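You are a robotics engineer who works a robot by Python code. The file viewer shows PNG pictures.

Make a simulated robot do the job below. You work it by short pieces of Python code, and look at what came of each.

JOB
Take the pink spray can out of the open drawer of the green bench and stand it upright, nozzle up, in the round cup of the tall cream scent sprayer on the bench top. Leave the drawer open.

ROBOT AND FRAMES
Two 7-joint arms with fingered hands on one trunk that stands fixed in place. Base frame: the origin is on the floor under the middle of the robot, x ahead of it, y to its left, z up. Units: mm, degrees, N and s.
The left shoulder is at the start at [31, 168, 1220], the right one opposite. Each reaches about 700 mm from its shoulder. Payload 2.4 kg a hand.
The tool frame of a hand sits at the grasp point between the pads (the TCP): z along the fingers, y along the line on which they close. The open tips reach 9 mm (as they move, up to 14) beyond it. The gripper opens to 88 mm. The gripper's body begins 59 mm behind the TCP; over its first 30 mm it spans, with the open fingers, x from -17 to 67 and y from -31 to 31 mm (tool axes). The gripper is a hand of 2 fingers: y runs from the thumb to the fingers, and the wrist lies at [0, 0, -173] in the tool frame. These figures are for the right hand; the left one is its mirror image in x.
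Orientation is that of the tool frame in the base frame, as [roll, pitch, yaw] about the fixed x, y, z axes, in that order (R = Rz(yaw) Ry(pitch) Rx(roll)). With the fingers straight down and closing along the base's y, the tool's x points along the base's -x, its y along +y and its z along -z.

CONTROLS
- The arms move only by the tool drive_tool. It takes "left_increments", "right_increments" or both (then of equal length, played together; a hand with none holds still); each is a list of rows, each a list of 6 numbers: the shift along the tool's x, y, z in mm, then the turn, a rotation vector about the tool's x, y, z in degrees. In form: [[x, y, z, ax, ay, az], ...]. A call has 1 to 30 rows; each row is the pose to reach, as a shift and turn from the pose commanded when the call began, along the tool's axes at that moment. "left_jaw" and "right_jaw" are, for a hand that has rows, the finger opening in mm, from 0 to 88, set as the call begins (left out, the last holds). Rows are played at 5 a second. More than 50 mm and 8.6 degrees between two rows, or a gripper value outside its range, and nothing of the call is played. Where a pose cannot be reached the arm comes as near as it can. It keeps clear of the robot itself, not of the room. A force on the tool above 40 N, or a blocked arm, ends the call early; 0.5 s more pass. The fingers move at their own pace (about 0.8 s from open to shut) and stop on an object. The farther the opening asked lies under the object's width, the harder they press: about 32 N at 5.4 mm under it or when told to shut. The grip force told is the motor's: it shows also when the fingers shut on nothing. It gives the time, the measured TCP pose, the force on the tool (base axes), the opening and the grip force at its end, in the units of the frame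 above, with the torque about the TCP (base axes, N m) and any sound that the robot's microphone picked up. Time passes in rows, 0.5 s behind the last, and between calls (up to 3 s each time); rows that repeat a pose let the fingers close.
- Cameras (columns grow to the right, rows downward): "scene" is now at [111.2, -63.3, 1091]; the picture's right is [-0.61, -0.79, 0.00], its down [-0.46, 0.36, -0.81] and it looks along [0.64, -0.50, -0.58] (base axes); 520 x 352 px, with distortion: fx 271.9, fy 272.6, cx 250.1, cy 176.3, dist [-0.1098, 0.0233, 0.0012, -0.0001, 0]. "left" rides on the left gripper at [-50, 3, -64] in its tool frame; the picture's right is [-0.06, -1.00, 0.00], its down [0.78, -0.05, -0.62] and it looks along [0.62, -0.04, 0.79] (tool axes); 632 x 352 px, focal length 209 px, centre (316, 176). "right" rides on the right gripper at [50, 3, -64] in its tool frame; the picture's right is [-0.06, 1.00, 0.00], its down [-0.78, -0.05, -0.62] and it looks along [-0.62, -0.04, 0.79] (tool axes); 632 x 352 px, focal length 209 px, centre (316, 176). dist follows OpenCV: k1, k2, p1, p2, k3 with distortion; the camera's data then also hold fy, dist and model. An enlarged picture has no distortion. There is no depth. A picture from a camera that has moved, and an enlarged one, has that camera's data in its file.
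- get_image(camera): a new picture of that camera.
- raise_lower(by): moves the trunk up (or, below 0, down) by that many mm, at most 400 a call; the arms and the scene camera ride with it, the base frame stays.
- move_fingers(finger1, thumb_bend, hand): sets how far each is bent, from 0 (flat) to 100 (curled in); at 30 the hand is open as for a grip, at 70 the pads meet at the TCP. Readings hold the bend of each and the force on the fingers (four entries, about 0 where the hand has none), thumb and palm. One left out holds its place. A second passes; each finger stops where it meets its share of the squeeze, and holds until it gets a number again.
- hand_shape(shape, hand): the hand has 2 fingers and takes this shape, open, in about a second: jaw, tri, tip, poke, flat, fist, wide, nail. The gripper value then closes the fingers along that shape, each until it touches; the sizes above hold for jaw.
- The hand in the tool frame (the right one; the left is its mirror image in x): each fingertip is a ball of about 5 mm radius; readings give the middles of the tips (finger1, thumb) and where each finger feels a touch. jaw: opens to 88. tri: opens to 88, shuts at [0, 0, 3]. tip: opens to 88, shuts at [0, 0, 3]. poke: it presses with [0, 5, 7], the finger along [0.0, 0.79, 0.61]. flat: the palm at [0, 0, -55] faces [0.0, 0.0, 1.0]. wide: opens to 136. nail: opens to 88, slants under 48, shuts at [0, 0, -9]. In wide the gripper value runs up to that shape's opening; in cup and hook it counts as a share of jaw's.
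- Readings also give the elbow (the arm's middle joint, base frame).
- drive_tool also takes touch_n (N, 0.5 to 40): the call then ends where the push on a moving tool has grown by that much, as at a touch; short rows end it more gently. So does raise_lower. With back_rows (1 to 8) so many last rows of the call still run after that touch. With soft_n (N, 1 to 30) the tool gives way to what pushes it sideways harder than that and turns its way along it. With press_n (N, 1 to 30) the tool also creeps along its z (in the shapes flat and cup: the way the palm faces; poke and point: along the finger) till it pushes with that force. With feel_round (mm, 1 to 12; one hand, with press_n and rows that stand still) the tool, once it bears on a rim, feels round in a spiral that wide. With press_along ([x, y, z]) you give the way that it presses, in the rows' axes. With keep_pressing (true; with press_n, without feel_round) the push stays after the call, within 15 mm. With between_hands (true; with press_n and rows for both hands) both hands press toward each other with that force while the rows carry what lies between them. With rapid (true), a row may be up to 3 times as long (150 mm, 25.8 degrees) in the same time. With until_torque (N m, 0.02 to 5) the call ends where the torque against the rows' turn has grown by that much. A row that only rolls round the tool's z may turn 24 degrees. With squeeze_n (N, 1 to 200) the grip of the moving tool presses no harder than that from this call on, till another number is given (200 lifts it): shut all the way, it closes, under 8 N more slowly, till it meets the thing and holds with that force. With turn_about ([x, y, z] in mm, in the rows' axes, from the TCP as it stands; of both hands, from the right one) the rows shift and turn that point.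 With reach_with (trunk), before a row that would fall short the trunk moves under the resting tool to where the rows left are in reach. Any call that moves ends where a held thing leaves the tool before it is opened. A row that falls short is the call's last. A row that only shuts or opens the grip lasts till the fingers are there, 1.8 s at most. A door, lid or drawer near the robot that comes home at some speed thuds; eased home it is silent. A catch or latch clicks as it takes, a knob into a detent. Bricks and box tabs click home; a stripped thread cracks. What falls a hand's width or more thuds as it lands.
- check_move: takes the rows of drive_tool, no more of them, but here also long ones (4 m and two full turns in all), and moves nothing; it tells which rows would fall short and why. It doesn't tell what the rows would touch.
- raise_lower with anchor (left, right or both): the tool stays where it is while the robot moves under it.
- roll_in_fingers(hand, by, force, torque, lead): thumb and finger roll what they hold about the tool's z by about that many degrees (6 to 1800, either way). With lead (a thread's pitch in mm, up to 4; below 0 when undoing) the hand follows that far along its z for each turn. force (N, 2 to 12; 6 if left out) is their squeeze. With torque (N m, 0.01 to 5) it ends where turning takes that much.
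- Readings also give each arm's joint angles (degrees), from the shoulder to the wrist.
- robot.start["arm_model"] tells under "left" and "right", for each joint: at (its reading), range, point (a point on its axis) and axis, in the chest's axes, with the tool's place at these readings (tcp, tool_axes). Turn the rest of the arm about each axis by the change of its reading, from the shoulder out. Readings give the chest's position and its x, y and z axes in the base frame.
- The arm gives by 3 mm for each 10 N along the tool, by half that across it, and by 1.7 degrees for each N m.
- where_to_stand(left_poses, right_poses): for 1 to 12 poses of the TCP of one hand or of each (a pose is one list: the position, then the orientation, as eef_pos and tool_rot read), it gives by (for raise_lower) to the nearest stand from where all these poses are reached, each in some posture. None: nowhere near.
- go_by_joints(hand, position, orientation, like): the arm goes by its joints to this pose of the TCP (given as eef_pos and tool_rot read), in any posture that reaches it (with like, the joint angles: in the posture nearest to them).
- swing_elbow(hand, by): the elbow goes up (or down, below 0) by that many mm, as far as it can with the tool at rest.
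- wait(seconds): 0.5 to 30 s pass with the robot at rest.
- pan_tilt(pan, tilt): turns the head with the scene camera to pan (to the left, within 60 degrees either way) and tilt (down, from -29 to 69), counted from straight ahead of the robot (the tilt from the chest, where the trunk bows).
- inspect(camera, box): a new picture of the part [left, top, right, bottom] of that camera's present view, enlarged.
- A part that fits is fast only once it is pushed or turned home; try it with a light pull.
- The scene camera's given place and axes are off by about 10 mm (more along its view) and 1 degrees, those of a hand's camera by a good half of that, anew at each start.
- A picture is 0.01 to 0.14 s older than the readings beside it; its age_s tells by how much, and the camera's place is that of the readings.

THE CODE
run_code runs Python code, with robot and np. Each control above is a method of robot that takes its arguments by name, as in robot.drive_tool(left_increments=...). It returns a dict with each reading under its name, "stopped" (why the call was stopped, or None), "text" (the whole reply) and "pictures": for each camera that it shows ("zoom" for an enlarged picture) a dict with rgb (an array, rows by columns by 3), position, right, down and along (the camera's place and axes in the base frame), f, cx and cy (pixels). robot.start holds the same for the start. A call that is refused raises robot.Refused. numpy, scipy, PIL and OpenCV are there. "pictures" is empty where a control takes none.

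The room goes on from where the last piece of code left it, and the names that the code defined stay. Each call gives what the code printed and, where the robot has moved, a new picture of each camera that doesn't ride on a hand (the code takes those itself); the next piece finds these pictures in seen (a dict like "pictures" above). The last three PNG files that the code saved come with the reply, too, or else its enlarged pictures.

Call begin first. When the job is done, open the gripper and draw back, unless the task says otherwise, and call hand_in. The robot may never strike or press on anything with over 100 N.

Request:
begin()

```text
The code runs in /workdir/runs/start0.
time: 0.0
left_eef_pos: [355.7, -49.0, 1170.4]
left_tool_rot: [179.9, 0.0, -179.9]
left_force: [0.2, 0.2, 0.2]
left_torque: [-0.03, -0.04, 0.0]
left_finger_gap: 88.2
left_grip_force: 0.0
left_shape: jaw
left_bend: [30.0, 30.0]
left_finger forces: [0.0, 0.0, 0.0, 0.0, 0.0, 0.1]
left_fingertips: [[-0.1, 49.0, 3.4], [0.3, -50.4, 2.7]]
left_joint angles: [94.2, 6.9, -65.3, 90.6, -88.1, 114.8, -5.5]
left_elbow: [303.6, 177.3, 1238.7]
right_eef_pos: [241.3, -265.8, 1171.1]
right_tool_rot: [-179.9, -0.1, -180.0]
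right_force: [0.5, 0.5, 1.3]
right_torque: [0.01, 0.03, 0.02]
right_finger_gap: 88.1
right_grip_force: 0.0
right_shape: jaw
right_bend: [30.0, 30.0]
right_finger forces: [0.0, 0.0, 0.0, 0.0, 0.0, 0.0]
right_fingertips: [[0.8, 49.6, 3.6], [-0.5, -48.8, 3.7]]
right_joint angles: [83.8, 81.9, -47.4, 132.8, 113.6, -115.1, -34.3]
right_elbow: [91.5, -432.6, 1231.8]
trunk travel left (down, up): [-450.0, 400.0]
chest position: [14.6, -1.5, 1221.7]
chest axes: [[0.9989, 0.0001, -0.0476], [0.0, 1.0, 0.0016], [0.0476, -0.0016, 0.9989]]
head pan, tilt: [-37.9, 35.2]
at 0 s; pictures: scene
```

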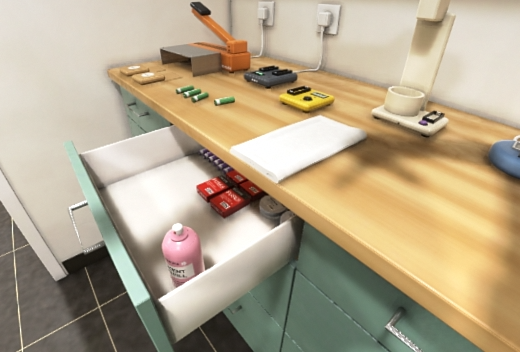

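```python
import json
print(robot.start.keys())
print(robot.start['arm_model'])
p=robot.start['pictures']['scene']
print({k:v for k,v in p.items() if k!='rgb'})
from PIL import Image
def save(p,name,s=1):
    im=Image.fromarray(p['rgb'])
    if s!=1: im=im.resize((int(im.width*s),int(im.height*s)),Image.LANCZOS)
    im.save(name)
def cam(p): return {k:v for k,v in p.items() if k!='rgb'}
save(p,'s0.png',2)
r=robot.inspect(camera='scene',box=[130,200,250,310]); z1=r['pictures']['zoom']; save(z1,'z1.png'); print(cam(z1),z1['rgb'].shape)
r=robot.inspect(camera='scene',box=[340,0,500,150]); z2=r['pictures']['zoom']; save(z2,'z2.png'); print(cam(z2))
```

```text
dict_keys(['stopped', 'text', 'time', 'left_eef_pos', 'left_tool_rot', 'left_force', 'left_torque', 'left_finger_gap', 'left_grip_force', 'left_shape', 'left_bend', 'left_finger forces', 'left_fingertips', 'left_joint angles', 'left_elbow', 'right_eef_pos', 'right_tool_rot', 'right_force', 'right_torque', 'right_finger_gap', 'right_grip_force', 'right_shape', 'right_bend', 'right_finger forces', 'right_fingertips', 'right_joint angles', 'right_elbow', 'trunk travel left (down, up)', 'chest position', 'chest axes', 'head pan, tilt', 'pictures', 'arm_model'])
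{'left': {'at': [94.18, 6.92, -65.33, 90.62, -88.07, 114.8, -5.52], 'range': [[-66.0, 170.0], [-23.0, 147.0], [-147.0, 147.0], [2.0, 144.0], [-164.0, 164.0], [-115.0, 115.0], [-172.0, 172.0]], 'point': [[16.4, 105.6, 0.1], [16.4, 169.7, 0.0], [96.7, 179.5, 6.1], [286.2, 177.5, 32.0], [318.7, 108.5, 68.2], [330.0, -44.7, 140.3], [332.7, -44.8, 85.4]], 'axis': [[-0.0001, -1.0, 0.0016], [-0.0759, 0.0016, 0.9971], [-0.9899, -0.1205, -0.0752], [0.1191, -0.4158, -0.9016], [-0.0666, 0.9027, -0.4251], [0.9941, 0.0966, 0.0494], [-0.0499, 0.0021, 0.9988]], 'slides': [False, False, False, False, False, False, False], 'tcp': [338.6, -45.1, -32.5], 'tool_axes': [[-0.9988, -0.0005, -0.0498], [-0.0004, 1.0, -0.0021], [0.0499, -0.0021, -0.9988]]}, 'right': {'at': [83.83, 81.86, -47.38, 132.77, 113.55, -115.12, -34.25], 'range': [[-66.0, 170.0], [-23.0, 147.0], [-147.0, 147.0], [2.0, 144.0], [-164.0, 164.0], [-115.0, 115.0], [-172.0, 172.0]], 'point': [[16.3, -101.8, 0.4], [16.3, -165.9, 0.5], [27.8, -246.2, -0.5], [76.3, -430.7, 13.4], [132.9, -388.9, 60.0], [215.8, -261.7, 135.9], [218.5, -261.8, 81.0]], 'axis': [[-0.0001, -1.0, 0.0016], [-0.1045, -0.0015, -0.9945], [0.1408, -0.9899, -0.0133], [-0.5898, -0.0946, 0.802], [0.4881, 0.7494, 0.4474], [0.8254, -0.5629, 0.0424], [0.0496, -0.0024, -0.9988]], 'slides': [False, False, False, False, False, False, False], 'tcp': [224.4, -262.1, -37.0], 'tool_axes': [[-0.9988, 0.0001, -0.0496], [0.0002, 1.0, -0.0024], [0.0496, -0.0024, -0.9988]]}}
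{'position': array([ 111.2,  -63.3, 1091. ]), 'right': array([-6.146e-01, -7.888e-01,  6.000e-04]), 'down': array([-0.4576,  0.3559, -0.8148]), 'along': array([ 0.6425, -0.5011, -0.5797]), 'f': 271.9, 'cx': 250.1, 'cy': 176.3, 'fy': 272.6, 'dist': array([-1.098e-01,  2.330e-02,  1.200e-03, -1.000e-04,  0.000e+00]), 'model': 'radial', 'age_s': 0.044}
{'position': array([ 111.2,  -63.3, 1091. ]), 'right': array([-6.146e-01, -7.888e-01,  6.000e-04]), 'down': array([-0.4576,  0.3559, -0.8148]), 'along': array([ 0.6425, -0.5011, -0.5797]), 'f': 827.9, 'cx': 451.7, 'cy': -72.2, 'age_s': 0.044} (353, 520, 3)
{'position': array([ 111.2,  -63.3, 1091. ]), 'right': array([-6.146e-01, -7.888e-01,  6.000e-04]), 'down': array([-0.4576,  0.3559, -0.8148]), 'along': array([ 0.6425, -0.5011, -0.5797]), 'f': 553.1, 'cx': -113.9, 'cy': 407.2, 'age_s': 0.044}
at 0 s; pictures: s0.png, z1.png, z2.png
```

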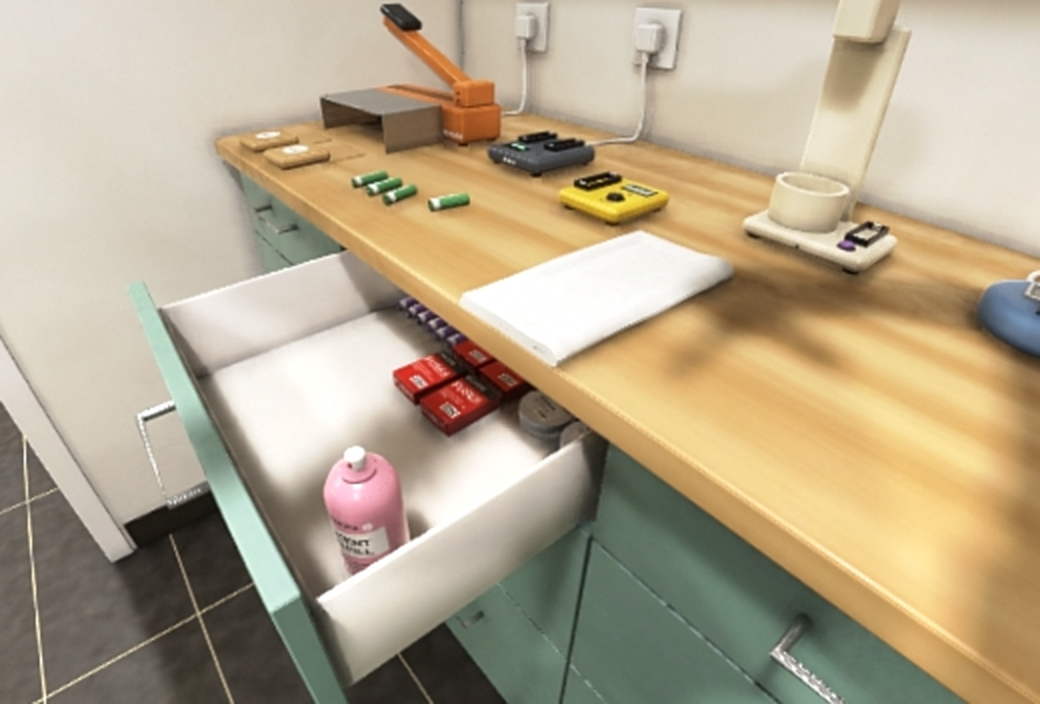

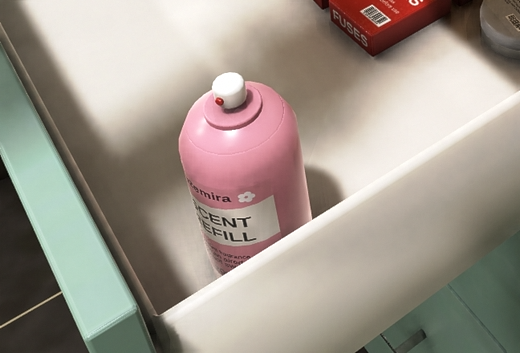

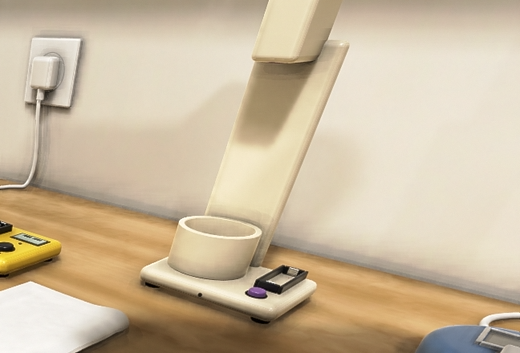

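```python
s0=p
l0=robot.get_image(camera='left')['pictures']['left']; r0=robot.get_image(camera='right')['pictures']['right']
print(cam(l0)); print(cam(r0))
save(l0,'l0.png',1.5); save(r0,'r0.png',1.5)
r=robot.pan_tilt(pan=-55,tilt=10); print(r['text'])
s1=robot.get_image(camera='scene')['pictures']['scene']; save(s1,'s1.png',2); print(cam(s1))
```

```text
{'position': array([ 406.3,  -47.4, 1234.4]), 'right': array([ 0.0605, -0.9982, -0.0022]), 'down': array([-0.7839, -0.0489,  0.619 ]), 'along': array([-0.6179, -0.0358, -0.7855]), 'f': 208.8, 'cx': 316.0, 'cy': 176.0, 'age_s': 0.036}
{'position': array([ 190. , -263.3, 1235.6]), 'right': array([6.100e-02, 9.982e-01, 1.000e-04]), 'down': array([ 0.785 , -0.048 ,  0.6177]), 'along': array([ 0.6165, -0.0376, -0.7865]), 'f': 208.8, 'cx': 316.0, 'cy': 176.0, 'age_s': 0.053}
time: 1.3
left_eef_pos: [355.6, -49.1, 1170.7]
left_tool_rot: [179.9, -0.1, -179.9]
left_force: [-0.5, -0.1, -0.4]
left_torque: [-0.01, -0.01, -0.01]
left_finger_gap: 88.2
left_grip_force: 0.1
left_shape: jaw
left_bend: [30.0, 30.0]
left_finger forces: [0.0, 0.1, 0.0, 0.0, 0.1, 0.0]
left_fingertips: [[-0.1, 49.0, 3.4], [0.3, -50.4, 2.7]]
left_joint angles: [94.2, 6.9, -65.3, 90.5, -88.0, 114.9, -5.5]
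left_elbow: [302.9, 174.8, 1238.6]
right_eef_pos: [241.0, -265.9, 1171.2]
right_tool_rot: [180.0, -0.1, -180.0]
right_force: [-0.8, 0.4, 0.1]
right_torque: [0.01, -0.03, -0.02]
right_finger_gap: 88.1
right_grip_force: 0.1
right_shape: jaw
right_bend: [30.0, 30.0]
right_finger forces: [0.0, 0.1, 0.0, 0.1, 0.0, 0.0]
right_fingertips: [[0.8, 49.6, 3.6], [-0.5, -48.8, 3.7]]
right_joint angles: [83.8, 81.9, -47.4, 132.7, 113.7, -115.1, -34.3]
right_elbow: [91.5, -432.6, 1231.8]
trunk travel left (down, up): [-450.0, 400.0]
chest position: [14.5, -1.5, 1221.7]
chest axes: [[0.9989, 0.0001, -0.0476], [0.0, 1.0, 0.0016], [0.0476, -0.0016, 0.9989]]
head pan, tilt: [-51.5, 10.1]
cut short: leg 1
{'position': array([  99.3,  -86.2, 1137.4]), 'right': array([-0.7826, -0.6225,  0.0013]), 'down': array([-0.1119,  0.1385, -0.984 ]), 'along': array([ 0.6124, -0.7702, -0.1781]), 'f': 271.9, 'cx': 250.1, 'cy': 176.3, 'fy': 272.6, 'dist': array([-1.098e-01,  2.330e-02,  1.200e-03, -1.000e-04,  0.000e+00]), 'model': 'radial', 'age_s': 0.032}
at 1 s; pictures: scene, l0.png, r0.png, s1.png
```

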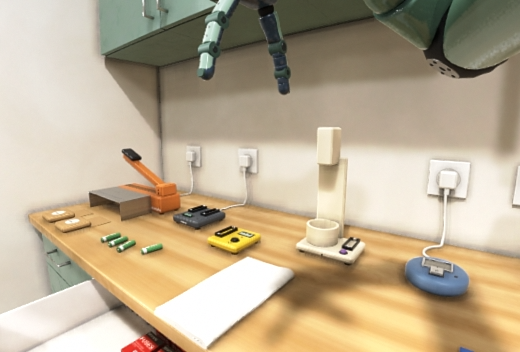

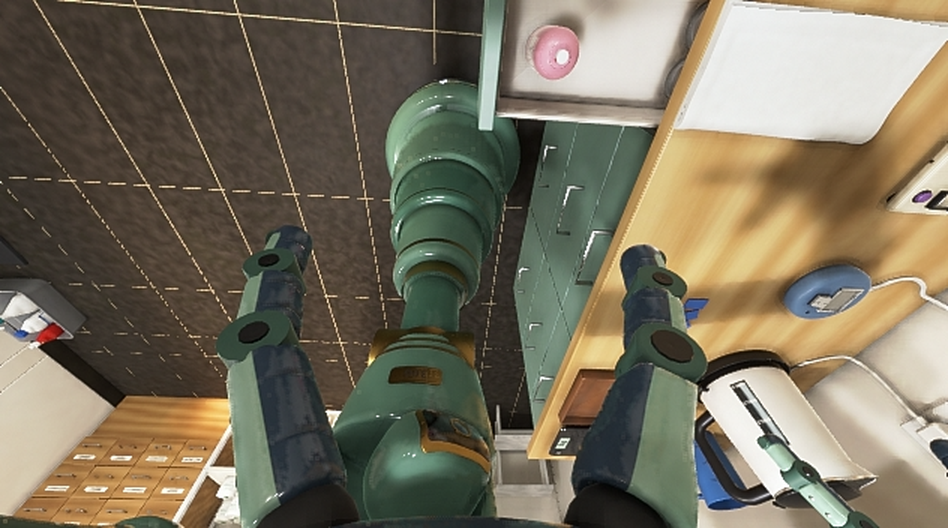

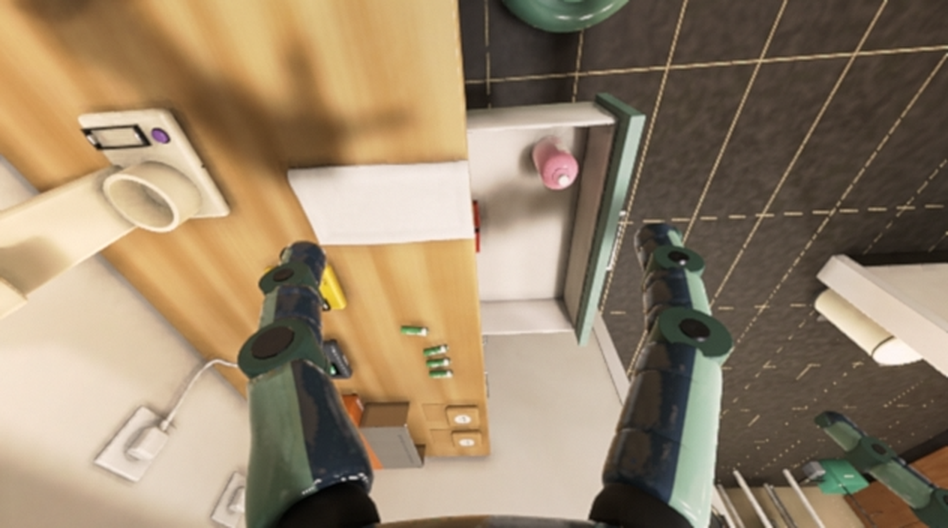

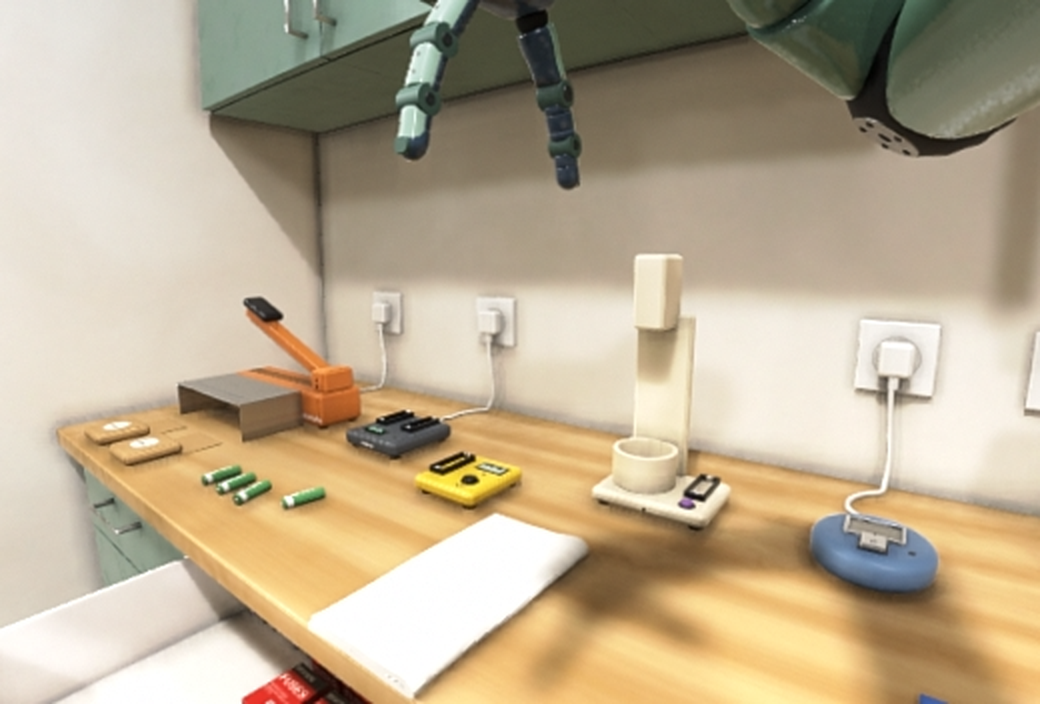

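```python
import cv2
from scipy.spatial.transform import Rotation as Rot
np.set_printoptions(precision=1,suppress=True)
def ray(p,u,v):
    if 'dist' in p and p.get('dist') is not None:
        K=np.array([[p['f'],0,p['cx']],[0,p.get('fy',p['f']),p['cy']],[0,0,1]])
        x,y=cv2.undistortPointsIter(np.array([[[u,v]]],float),K,np.array(p['dist']),None,None,(3,100,1e-9))[0,0]
    else:
        x=(u-p['cx'])/p['f']; y=(v-p['cy'])/p['f']
    d=np.array(p['along'])+x*np.array(p['right'])+y*np.array(p['down'])
    return np.array(p['position'],float),d/np.linalg.norm(d)
def tri(*obs):
    A=np.zeros((3,3));b=np.zeros(3);rs=[ray(*o) for o in obs]
    for o,d in rs:
        M=np.eye(3)-np.outer(d,d);A+=M;b+=M@o
    X=np.linalg.solve(A,b)
    return X,np.array([np.linalg.norm(np.cross(X-o,d)) for o,d in rs])
def onplane(p,u,v,ax,val):
    o,d=ray(p,u,v); return o+d*(val-o[ax])/d[ax]
def proj(p,X):
    X=np.array(X,float)-p['position']; c=np.array([X@p['right'],X@p['down'],X@p['along']])
    x,y=c[0]/c[2],c[1]/c[2]
    if 'dist' in p:
        k1,k2,p1,p2,k3=p['dist']; r2=x*x+y*y; k=1+k1*r2+k2*r2*r2+k3*r2**3
        x,y=x*k+2*p1*x*y+p2*(r2+2*x*x),y*k+p1*(r2+2*y*y)+2*p2*x*y
    return np.array([p['cx']+p['f']*x,p['cy']+p.get('fy',p['f'])*y])
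print('nozzle',tri((z1,229,82),(l0,563/1.5,57/1.5),(r0,564/1.5,180/1.5)))
print('cup rim',tri((z2,220,227),(s1,645/2,449/2),(r0,143/1.5,199/1.5)))
print('button',tri((z2,256,292),(s1,687/2,503/2),(r0,160/1.5,135/1.5),(l0,922/1.5,197/1.5)))
print('towel corner',tri((s0,555/2,364/2),(s1,413/2,692/2),(r0,468/1.5,161/1.5),(l0,676/1.5,130/1.5)))
print('drawer front top near',tri((s0,272/2,616/2),(r0,645/1.5,114/1.5),(l0,479/1.5,129/1.5)))
print('drawer front top far',tri((s0,129/2,286/2),(r0,585/1.5,345/1.5)))
print('drawer side top near',tri((s0,319/2,601/2),(r0,615/1.5,123/1.5),(l0,497/1.5,116/1.5)))
r=robot.inspect(camera='scene',box=[270,115,400,275]); z3=r['pictures']['zoom']; save(z3,'z3.png',2); print(cam(z3),z3['rgb'].shape)
r=robot.inspect(camera='right',box=[0,60,170,220]); z4=r['pictures']['zoom']; save(z4,'z4.png',2); print(cam(z4),z4['rgb'].shape)
r=robot.inspect(camera='left',box=[310,0,450,90]); z5=r['pictures']['zoom']; save(z5,'z5.png',1.5); print(cam(z5),z5['rgb'].shape)
```

```text
nozzle (array([ 377.4, -147.1,  818.9]), array([2.2, 0.2, 2.3]))
cup rim (array([ 323. , -622.7,  930.4]), array([3.1, 0.8, 3.7]))
button (array([ 267.8, -600.1,  889.6]), array([3.2, 2.9, 1.6, 4.7]))
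towel corner (array([ 322.3, -277.2,  867.9]), array([1.8, 1.6, 1.3, 0.9]))
drawer front top near (array([296.3, -58.5, 819.9]), array([2.1, 1.4, 1. ]))
drawer front top far (array([756.6, -55.4, 818.7]), array([5.8, 5.8]))
drawer side top near (array([308.5, -82.8, 794.5]), array([0.9, 2.1, 1.4]))
{'position': array([  99.3,  -86.2, 1137.4]), 'right': array([-0.8, -0.6,  0. ]), 'down': array([-0.1,  0.1, -1. ]), 'along': array([ 0.6, -0.8, -0.2]), 'f': 575.5, 'cx': 72.4, 'cy': 134.8, 'age_s': 0.032} (353, 520, 3)
{'position': array([ 189.9, -263.4, 1235.8]), 'right': array([0.1, 1. , 0. ]), 'down': array([ 0.8, -0. ,  0.6]), 'along': array([ 0.6, -0. , -0.8]), 'f': 459.3, 'cx': 695.2, 'cy': 255.2, 'age_s': 0.041} (352, 632, 3)
{'position': array([ 406.2,  -47.5, 1234.6]), 'right': array([ 0.1, -1. , -0. ]), 'down': array([-0.8, -0. ,  0.6]), 'along': array([-0.6, -0. , -0.8]), 'f': 816.5, 'cx': 65.7, 'cy': 688.4, 'age_s': 0.057} (352, 632, 3)
at 1 s; pictures: z3.png, z4.png, z5.png
```

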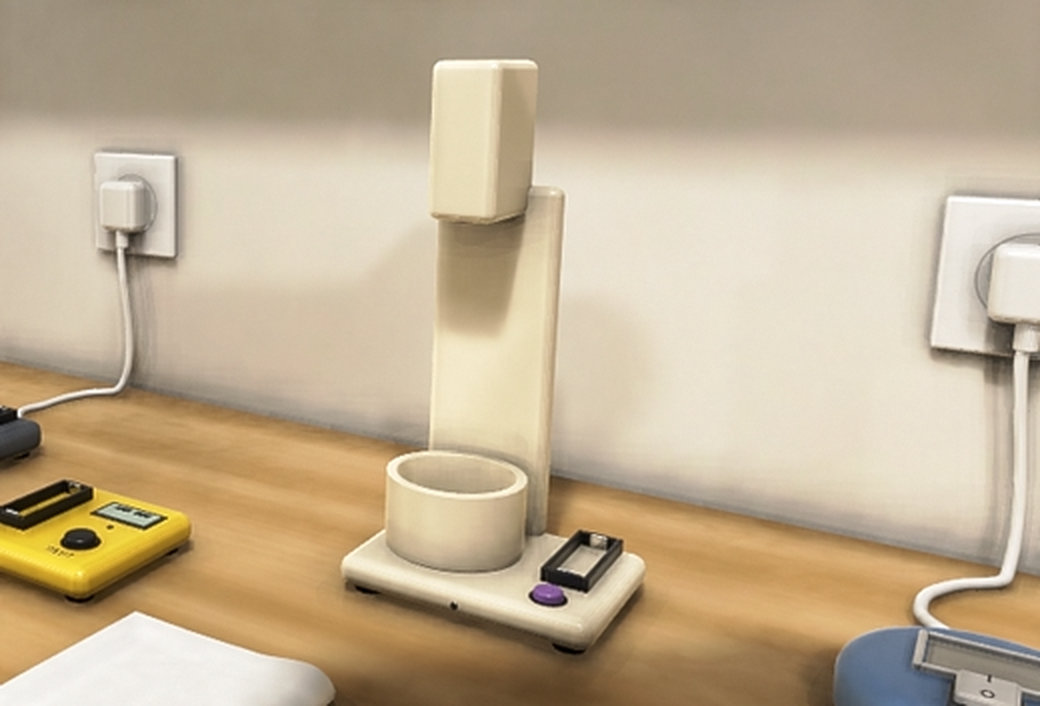

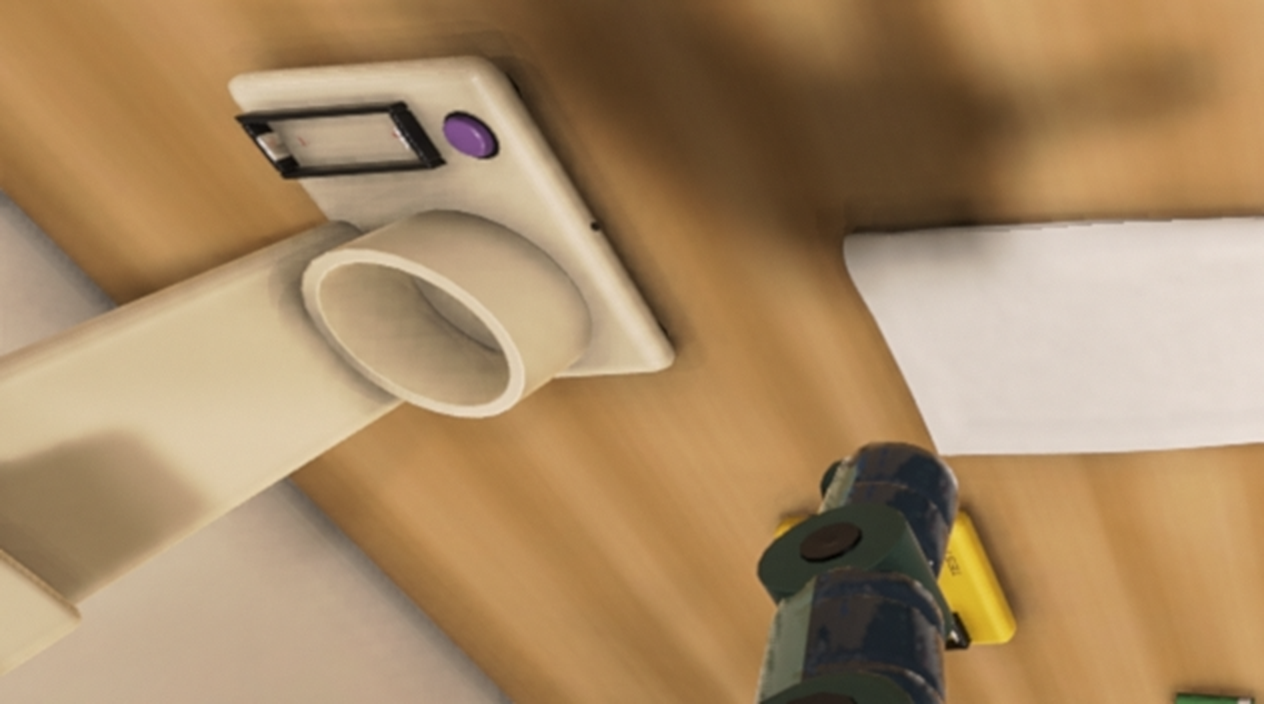

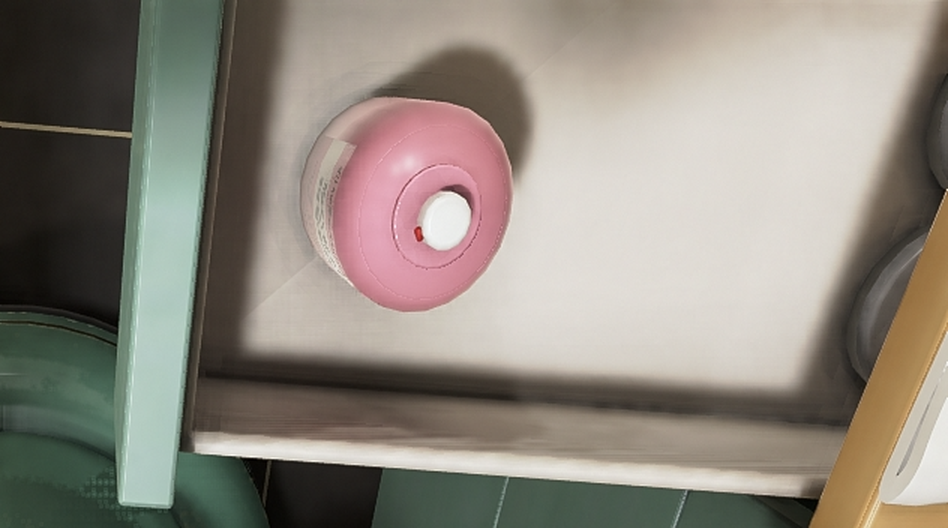

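```python
from scipy.optimize import least_squares
# cup rim points
print('cup rim outer in z3'); 
for uv in [(386,472),(527,482),(455,451),(455,499)]: print(onplane(z3,uv[0]/2,uv[1]/2,2,930))
print('cup rim inner in z3'); 
for uv in [(397,470),(517,480),(455,456),(455,491)]: print(onplane(z3,uv[0]/2,uv[1]/2,2,930))
print('z4 outer')
for uv in [(303,285),(355,250),(470,298),(525,375),(477,417),(380,388)]: print(onplane(z4,uv[0]/2,uv[1]/2,2,930))
print('z4 inner')
for uv in [(319,290),(360,264),(462,305),(509,372),(472,405),(388,378)]: print(onplane(z4,uv[0]/2,uv[1]/2,2,930))
print('base corners',tri((z3,341/2,570/2),(z4,675/2,360/2),(z2,141,273)), tri((z3,585/2,632/2),(z4,485/2,62/2),(z2,268,308)))
print('led',tri((z3,454/2,605/2),(z4,595/2,226/2),(z2,200,295)))
print('head bottom front corners',tri((z3,431/2,216/2),(z2,252,56)),tri((z3,494/2,221/2),(z2,296,60)))
print('head on y plane')
for y in(-600,-610,-620,-630): print(y,onplane(z3,431/2,216/2,1,y),onplane(z3,494/2,221/2,1,y),onplane(z3,494/2,62/2,1,y))
# can
print('can')
for z in (780,790,800): print(z,[onplane(z5,u/1.5,v/1.5,2,z) for u,v in [(333,235),(513,185),(410,311),(440,103)]])
print('nozzle',tri((z1,229,82),(z5,447/1.5,221/1.5),(r0,564/1.5,180/1.5)))
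print('red',tri((z1,219,101),(z5,418/1.5,234/1.5)))
print('floor corner far',tri((s0,388/2,309/2),(s0,388/2,309.1/2)) if 0 else '')
print('cupboard',onplane(s1,203/2,109/2,1,-450),onplane(s1,320/2,132/2,1,-780))
print('wall',[onplane(s1,u/2,v/2,2,865) for u,v in [(335,378),(600,435),(1000,510)]])
```

```text
cup rim outer in z3
[ 352.7 -604.2  930. ]
[ 290.9 -635.4  930. ]
[ 338.5 -657.1  930. ]
[ 309.6 -591.2  930. ]
cup rim inner in z3
[ 349.6 -610.4  930. ]
[ 295.9 -635.   930. ]
[ 335.2 -649.5  930. ]
[ 314.  -601.2  930. ]
z4 outer
[ 304.1 -656.   930. ]
[ 292.9 -628.   930. ]
[ 312.5 -600.4  930. ]
[ 343.9 -600.9  930. ]
[ 360.7 -631.6  930. ]
[ 345.9 -659.8  930. ]
z4 inner
[ 306.2 -651.9  930. ]
[ 297.8 -630.   930. ]
[ 314.9 -605.1  930. ]
[ 342.2 -606.1  930. ]
[ 355.3 -629.8  930. ]
[ 341.9 -653.6  930. ]
base corners (array([ 366.7, -584.5,  880.9]), array([1.4, 1.5, 2.4])) (array([ 245.8, -580.6,  888.5]), array([4.2, 1.2, 5.2]))
led (array([ 307.1, -586.5,  878.6]), array([1.6, 0.5, 2.1]))
head bottom front corners (array([ 341.6, -615. , 1063. ]), array([2.1, 2.1])) (array([ 314.6, -629.1, 1061.2]), array([1.6, 1.6]))
head on y plane
-600 [ 332.6 -600.  1064.6] [ 301.5 -600.  1064.9] [ 305.6 -600.  1137.3]
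-610 [ 337.2 -610.  1063.2] [ 305.4 -610.  1063.5] [ 309.6 -610.  1137.3]
-620 [ 341.7 -620.  1061.8] [ 309.4 -620.  1062.1] [ 313.7 -620.  1137.3]
-630 [ 346.3 -630.  1060.4] [ 313.3 -630.  1060.7] [ 317.7 -630.  1137.3]
can
780 [array([ 369.1, -121.6,  780. ]), array([ 385.2, -174.2,  780. ]), array([ 350.2, -150.1,  780. ]), array([ 403.6, -147.3,  780. ])]
790 [array([ 369.9, -120. ,  790. ]), array([ 385.7, -171.4,  790. ]), array([ 351.4, -147.8,  790. ]), array([ 403.6, -145.1,  790. ])]
800 [array([ 370.7, -118.3,  800. ]), array([ 386.1, -168.6,  800. ]), array([ 352.6, -145.6,  800. ]), array([ 403.7, -142.9,  800. ])]
nozzle (array([ 377.4, -147. ,  818.9]), array([2.2, 0.1, 2.3]))
red (array([ 373.9, -138.9,  817.2]), array([0.8, 0.8]))
floor corner far 
cupboard [ 954.2 -450.  1357. ] [1144.4 -780.  1399.8]
wall [array([1126.5, -780.4,  865. ]), array([ 474.5, -805.1,  865. ]), array([ -21.5, -842.8,  865. ])]
at 1 s; pictures: none, as the robot has not moved
```

```python
state={}
def upd(r):
    for k,v in r.items():
        if k not in('pictures',): state[k]=v
    return r
upd(robot.wait(seconds=0.5))
def pose(h):
    return np.array(state[h+'_eef_pos'],float),Rot.from_euler('xyz',state[h+'_tool_rot'],degrees=True)
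def orient(az,pitch,flip=False):
    # fingers point to azimuth az, pitched down by pitch; tool x is down/back unless flip
    a=np.radians(az);t=np.radians(pitch)
    z=np.array([np.cos(a)*np.cos(t),np.sin(a)*np.cos(t),-np.sin(t)])
    y=np.array([-np.sin(a),np.cos(a),0])
    if flip:y=-y
    return Rot.from_matrix(np.c_[np.cross(y,z),y,z])
def rows_to(h,P,R=None,step=25,astep=5,start=None,hold=0):
    p0,R0=pose(h) if start is None else start
    if R is None:R=R0
    d=R0.inv().apply(np.array(P,float)-p0); w=np.degrees((R0.inv()*R).as_rotvec())
    n=int(max(1,np.ceil(np.linalg.norm(d)/step),np.ceil(np.linalg.norm(w)/astep)))
    rows=[list(map(float,np.r_[d,w]*(i+1)/n)) for i in range(n)]
    return rows+[rows[-1]]*hold
def show(h):
    print(h,'pos',state[h+'_eef_pos'],'rot',state[h+'_tool_rot'],'F',state[h+'_force'],'T',state[h+'_torque'],'gap',state[h+'_finger_gap'],'grip',state[h+'_grip_force'],'q',state[h+'_joint angles'],'elbow',state[h+'_elbow'],'stopped',state['stopped'])
def move(h,P,R=None,step=25,astep=5,jaw=None,hold=0,**kw):
    rows=rows_to(h,P,R,step,astep,hold=hold)
    assert len(rows)<=30,len(rows)
    a={h+'_increments':rows}
    if jaw is not None:a[h+'_jaw']=jaw
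    r=upd(robot.drive_tool(**a,**kw)); show(h)
    extra=[l for l in r['text'].split('\n') if not l.startswith(('left_','right_','time','trunk','chest','head'))]
    if extra:print(extra)
    return r
def eul(R): return [float(x) for x in R.as_euler('xyz',degrees=True)]
def img(c): return robot.get_image(camera=c)['pictures'][c]
def zoom(c,box): return robot.inspect(camera=c,box=[int(b) for b in box])['pictures']['zoom']
z6=zoom('right',[330,75,420,140]); save(z6,'z6.png',1.5); print(cam(z6))
for P,R in [([377,-147,780],orient(0,90)),([230,-430,960],orient(0,90)),([230,-430,950],orient(-80,30)),([325,-628,1010],orient(-80,30)),([325,-628,970],orient(-80,30))]:
    print(P,eul(R),robot.where_to_stand(right_poses=[P+eul(R)])['text'])
    print(robot.check_move(right_increments=rows_to('right',P,R,40,8))['text'])
```

```text
{'position': array([ 189.9, -263.4, 1235.8]), 'right': array([0.1, 1. , 0. ]), 'down': array([ 0.8, -0. ,  0.6]), 'along': array([ 0.6, -0. , -0.8]), 'f': 1130.5, 'cx': -3.5, 'cy': 547.0, 'age_s': 0.05}
[377, -147, 780] [180.0, 0.0, 180.0] by: -100.0
every row is in reach
right fingertips at the last pose, as now bent (base frame): [[376.0, -97.0, 777.0], [376.0, -195.0, 778.0]]
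[230, -430, 960] [180.0, 0.0, 180.0] by: 0.0
every row is in reach
right fingertips at the last pose, as now bent (base frame): [[229.0, -380.0, 957.0], [229.0, -478.0, 958.0]]
[230, -430, 950] [180.0, 60.00000000000001, 99.99999999999999] by: 0.0
right hand would fall short: row 4, 5, 6, 7, 8, 9, 10, 11, 12, 13 (row 4: joint 4 at its end (1 is at the shoulder); short by 22.0 mm and 8.0 degrees; another posture of the arm reaches the last pose; with reach_with the robot looks for a place from which the rows are in reach)
right fingertips at the last pose, as now bent (base frame): [[278.0, -424.0, 949.0], [181.0, -440.0, 950.0]]
[325, -628, 1010] [180.0, 60.00000000000001, 99.99999999999999] by: -100.0
every row is in reach
right fingertips at the last pose, as now bent (base frame): [[372.0, -622.0, 1009.0], [276.0, -638.0, 1010.0]]
[325, -628, 970] [180.0, 60.00000000000001, 99.99999999999999] by: -100.0
every row is in reach
right fingertips at the last pose, as now bent (base frame): [[373.0, -622.0, 969.0], [276.0, -638.0, 970.0]]
at 2 s; pictures: scene, z6.png
```

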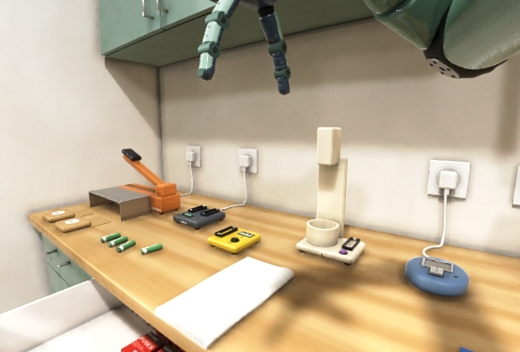

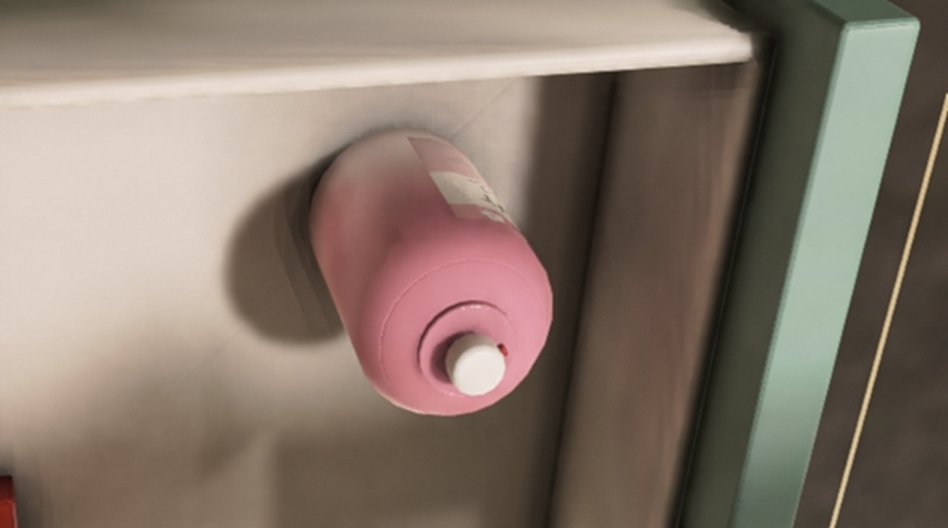

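```python
print('nozzle top',tri((z6,479/1.5,370/1.5),(z5,447/1.5,221/1.5),(z1,229,82)))
for z in (680,690,700,710):
    pts=np.array([onplane(z6,u/1.5,v/1.5,2,z) for u,v in [(311,215),(325,170),(360,138),(400,128),(440,140)]])
    f=least_squares(lambda c:np.hypot(pts[:,0]-c[0],pts[:,1]-c[1])-26,[377,-147]); print(z,f.x,f.fun)
for z in (815,820):print(onplane(z6,479/1.5,370/1.5,2,z))
for z in (780,790):
    pts=np.array([onplane(z6,u/1.5,v/1.5,2,z) for u,v in [(360,365),(395,403),(450,416),(510,393),(545,345),(552,295)]])
    f=least_squares(lambda c:np.hypot(pts[:,0]-c[0],pts[:,1]-c[1])-c[2],[377,-147,26]); print(z,f.x,f.fun)
AM=robot.start['arm_model']
def fk(h,q,dz=0):
    m=AM[h];T=np.eye(4);pts=[]
    for i in range(7):
        a=np.array(m['axis'][i]);a=a/np.linalg.norm(a);c=np.array(m['point'][i])
        pts.append(T[:3,:3]@c+T[:3,3])
        R=Rot.from_rotvec(a*np.radians(q[i]-m['at'][i])).as_matrix();Ti=np.eye(4);Ti[:3,:3]=R;Ti[:3,3]=c-R@c;T=T@Ti
    C=np.array(state['chest axes']).T;cp=np.array(state['chest position'])+[0,0,dz]
    P=C@(T[:3,:3]@np.array(m['tcp'])+T[:3,3])+cp
    R=C@T[:3,:3]@np.array(m['tool_axes']).T
    return P,Rot.from_matrix(R),np.array([C@x+cp for x in pts])
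P,R,pts=fk('right',state['right_joint angles']);print(P,eul(R),pts)
def ik(h,P,R,q0,dz=0,wm=0.02):
    rg=np.array(AM[h]['range']);mid=rg.mean(1);half=(rg[:,1]-rg[:,0])/2
    def res(q):
        p,r,_=fk(h,q,dz);return np.r_[p-P,np.degrees((R.inv()*r).as_rotvec())*3,wm*20*((q-mid)/half)**3]
    f=least_squares(res,np.clip(q0,rg[:,0]+.1,rg[:,1]-.1),bounds=(rg[:,0],rg[:,1]))
    return f.x,np.linalg.norm(f.fun[:6]),fk(h,f.x,dz)[2][3]
q0=state['right_joint angles']
for P,R in [([377,-147,780],orient(0,90)),([377,-147,780],orient(-45,90)),([377,-147,780],orient(45,90)),([270,-490,950],orient(0,90)),([270,-490,950],orient(-70,30)),([270,-490,950],orient(-50,30)),([325,-628,1010],orient(-70,30)),([325,-628,970],orient(-70,30)),([325,-628,970],orient(-70,10,True))]:
    print(P,np.round(eul(R)),ik('right',np.array(P),R,q0))
```

```text
nozzle top (array([ 377.7, -147.1,  818.8]), array([2.1, 0.2, 2.1]))
680 [ 381.4 -145.8] [-0.4  0.2  0.3 -0.  -0.4]
690 [ 378.5 -147.7] [-0.6  0.2  0.4  0.  -0.5]
700 [ 375.6 -149.5] [-0.8  0.3  0.5  0.1 -0.7]
710 [ 372.6 -151.4] [-0.9  0.3  0.6  0.1 -0.9]
[ 377.7 -147.8  815. ]
[ 375.5 -149.2  820. ]
780 [ 380.1 -146.4   26.9] [ 0.4 -0.6 -0.   0.5 -0.2 -0.1]
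790 [ 375.9 -149.    26.3] [ 0.4 -0.6 -0.   0.5 -0.2 -0.1]
[ 236.4 -263.3 1173.4] [179.9783509775254, -0.033223357973090235, -179.90526791419097] [[  30.8 -103.3 1221.2]
 [  30.8 -167.4 1221.2]
 [  42.2 -247.7 1219.5]
 [  91.2 -432.3 1230.8]
 [ 150.  -390.5 1274.6]
 [ 236.5 -263.4 1346.6]
 [ 236.4 -263.4 1291.6]]
[377, -147, 780] [180.   0. 180.] (array([ 47.9,  34.2, -78.6,  78.3,  56.2, -68.9, -43.2]), np.float64(0.00013009300779573318), array([ 204.5, -297. , 1057.1]))
[377, -147, 780] [180.   0. 135.] (array([ 47.8,  34.2, -78.5,  78.3,  56.1, -69. ,   1.7]), np.float64(0.00013049601812068488), array([ 204.5, -296.9, 1057. ]))
[377, -147, 780] [-180.    0. -135.] (array([ 49.1,  34.4, -80.6,  78.3,  57.2, -68. , -87.6]), np.float64(0.00012757789826818583), array([ 207.1, -297.6, 1060.4]))
[270, -490, 950] [180.   0. 180.] (array([ 21.8,  94.6, -45.4,  87.7,  95.9, -64.1, -96.2]), np.float64(0.00020399598116429196), array([  48.4, -438.5, 1229.4]))
[270, -490, 950] [180.  60. 110.] (array([ 11.4,  89.8, -53.2, 116.8,   8.6, -82.5,  40.5]), np.float64(0.00044138473639648374), array([  50.7, -437.7, 1200.7]))
[270, -490, 950] [180.  60. 130.] (array([  9.3,  98.9, -62.5, 118.8,  -8.5, -64.1,  47. ]), np.float64(0.00027281060284472966), array([  41.4, -438.3, 1240.4]))
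[325, -628, 1010] [180.  60. 110.] (array([ 18.6,  90.2, -43.4,  85.1,  22. , -55.8,  14.3]), np.float64(5.532837607286485e-05), array([  55. , -437.9, 1209.5]))
[325, -628, 970] [180.  60. 110.] (array([ 18.5,  84.2, -45.5,  80. ,  16.4, -54.1,  17. ]), np.float64(4.6874860634005894e-05), array([  62.3, -434.4, 1181.3]))
[325, -628, 970] [180. -80. -70.] (array([  41.6,   79.6,  -80.5,   77. ,   -7.6,  -65.8, -138.7]), np.float64(0.0005123132393308817), array([  81.9, -428.5, 1165.5]))
at 2 s; pictures: none, as the robot has not moved
```

```python
print(robot.check_move(left_increments=rows_to('left',[340,170,1150]))['text'])
r=move('left',[340,170,1150])
rows=rows_to('right',[330,-380,1060],orient(-20,80),30,6)
print(robot.check_move(right_increments=rows)['text'])
rows2=rows+[rows_to('right',[330,-500,1020],orient(-85,38),1000,1000)[0]]
print(robot.check_move(right_increments=rows2)['text'])
```

```text
every row is in reach
left fingertips at the last pose, as now bent (base frame): [[338.0, 221.0, 1147.0], [338.0, 122.0, 1147.0]]
left pos [339.9, 171.1, 1150.8] rot [179.9, -0.1, -179.9] F [-0.3, 0.0, -0.7] T [0.01, -0.01, 0.0] gap 88.2 grip 0.1 q [105.0, 55.1, -81.8, 115.8, -75.4, 103.3, -27.1] elbow [202.7, 373.8, 1261.0] stopped None
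["left joints allow a turn about the tool's z of: [140.0, -200.0]"]
every row is in reach
right fingertips at the last pose, as now bent (base frame): [[346.0, -335.0, 1056.0], [312.0, -428.0, 1057.0]]
every row is in reach
right fingertips at the last pose, as now bent (base frame): [[378.0, -500.0, 1017.0], [279.0, -508.0, 1018.0]]
at 4 s; pictures: scene
```

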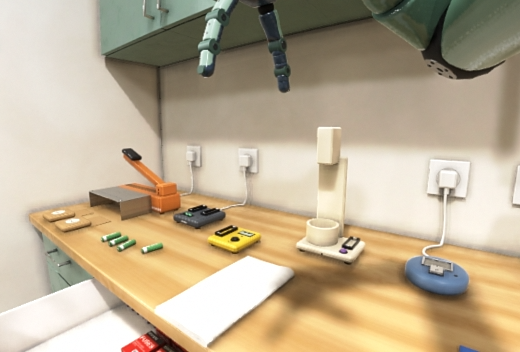

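```python
r=move('right',[330,-380,1060],orient(-20,80),30,6)
print(robot.check_move(right_increments=rows_to('right',[330,-510,1020],orient(-85,38),25,6))['text'])
r=move('right',[330,-510,1020],orient(-85,38),25,6)
a1=img('right'); save(a1,'a1.png',2); print(cam(a1))
```

```text
right pos [329.1, -379.0, 1059.0] rot [-179.9, 10.0, 159.9] F [-0.4, 0.0, 0.0] T [-0.01, -0.01, -0.03] gap 88.1 grip 0.0 q [63.7, 90.4, -58.7, 112.8, 84.1, -84.7, -47.2] elbow [56.6, -438.9, 1219.1] stopped None
["right joints allow a turn about the tool's z of: [220.0, -120.0]"]
every row is in reach
right fingertips at the last pose, as now bent (base frame): [[379.0, -511.0, 1018.0], [281.0, -519.0, 1019.0]]
right pos [330.7, -511.5, 1021.9] rot [179.8, 51.8, 94.8] F [-0.4, 0.4, 0.4] T [0.04, -0.03, -0.02] gap 88.1 grip 0.0 q [56.3, 83.9, -70.2, 103.9, 32.9, -92.2, 21.4] elbow [81.9, -434.3, 1197.2] stopped None
["right joints allow a turn about the tool's z of: [150.0, -190.0]"]
{'position': array([ 326.3, -431.4, 1022.1]), 'right': array([1. , 0. , 0.1]), 'down': array([-0.1, -0. ,  1. ]), 'along': array([ 0., -1.,  0.]), 'f': 208.8, 'cx': 316.0, 'cy': 176.0, 'age_s': 0.047}
at 10 s; pictures: scene, a1.png
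```

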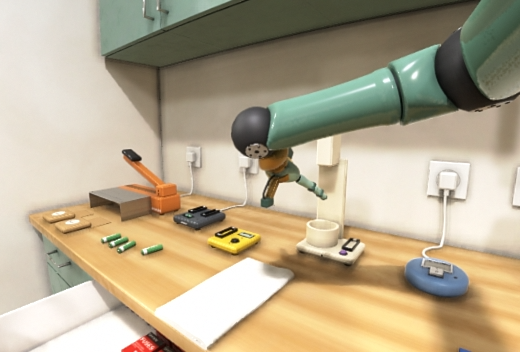

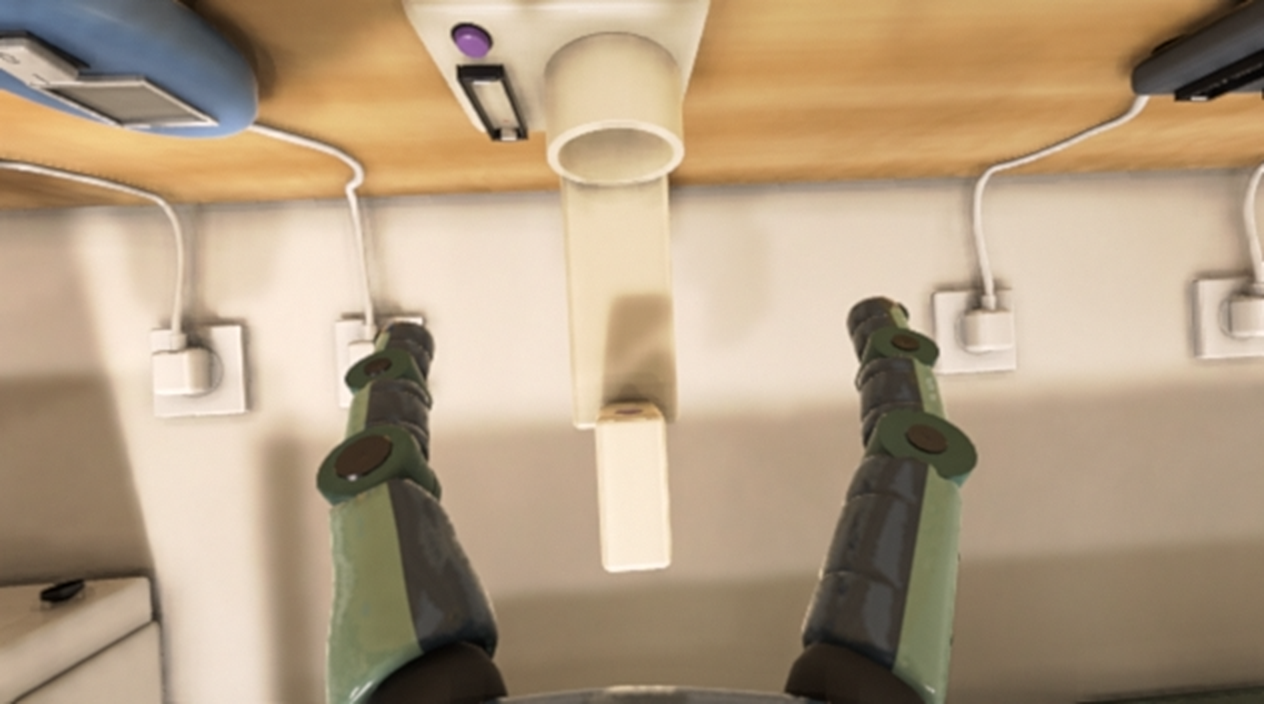

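```python
def look(name,X,half,c='right',s=2):
    p=img(c); u,v=proj(p,X); 
    d=(np.array(X)-p['position'])@p['along']; h=half*p['f']/d
    H,W=p['rgb'].shape[:2]
    z=zoom(c,[max(0,u-h),max(0,v-h),min(W,u+h),min(H,v+h)]); save(z,name+'.png',s); return z
r=move('right',[330,-540,1000],orient(-85,45),25,6)
a2=img('right'); save(a2,'a2.png',2)
b2c=look('b2c',[326,-628,925],45); b2h=look('b2h',[326,-628,1065],35)
print(cam(b2c),cam(b2h))
```

```text
right pos [329.6, -541.4, 999.3] rot [179.8, 45.2, 95.1] F [-0.5, -0.5, 0.0] T [0.01, 0.01, 0.01] gap 88.1 grip 0.0 q [54.9, 84.8, -69.9, 95.3, 39.5, -81.8, 16.1] elbow [78.0, -436.6, 1198.9] stopped None
["right joints allow a turn about the tool's z of: [150.0, -190.0]"]
{'position': array([ 325.6, -460.5, 1009.9]), 'right': array([1., 0., 0.]), 'down': array([-0. , -0.1,  1. ]), 'along': array([ 0.1, -1. , -0.1]), 'f': 686.8, 'cx': 360.4, 'cy': 431.0, 'age_s': 0.029} {'position': array([ 325.6, -460.5, 1009.9]), 'right': array([1., 0., 0.]), 'down': array([-0. , -0.1,  1. ]), 'along': array([ 0.1, -1. , -0.1]), 'f': 807.5, 'cx': 343.1, 'cy': -197.3, 'age_s': 0.029}
at 11 s; pictures: scene, a2.png, b2c.png, b2h.png
```

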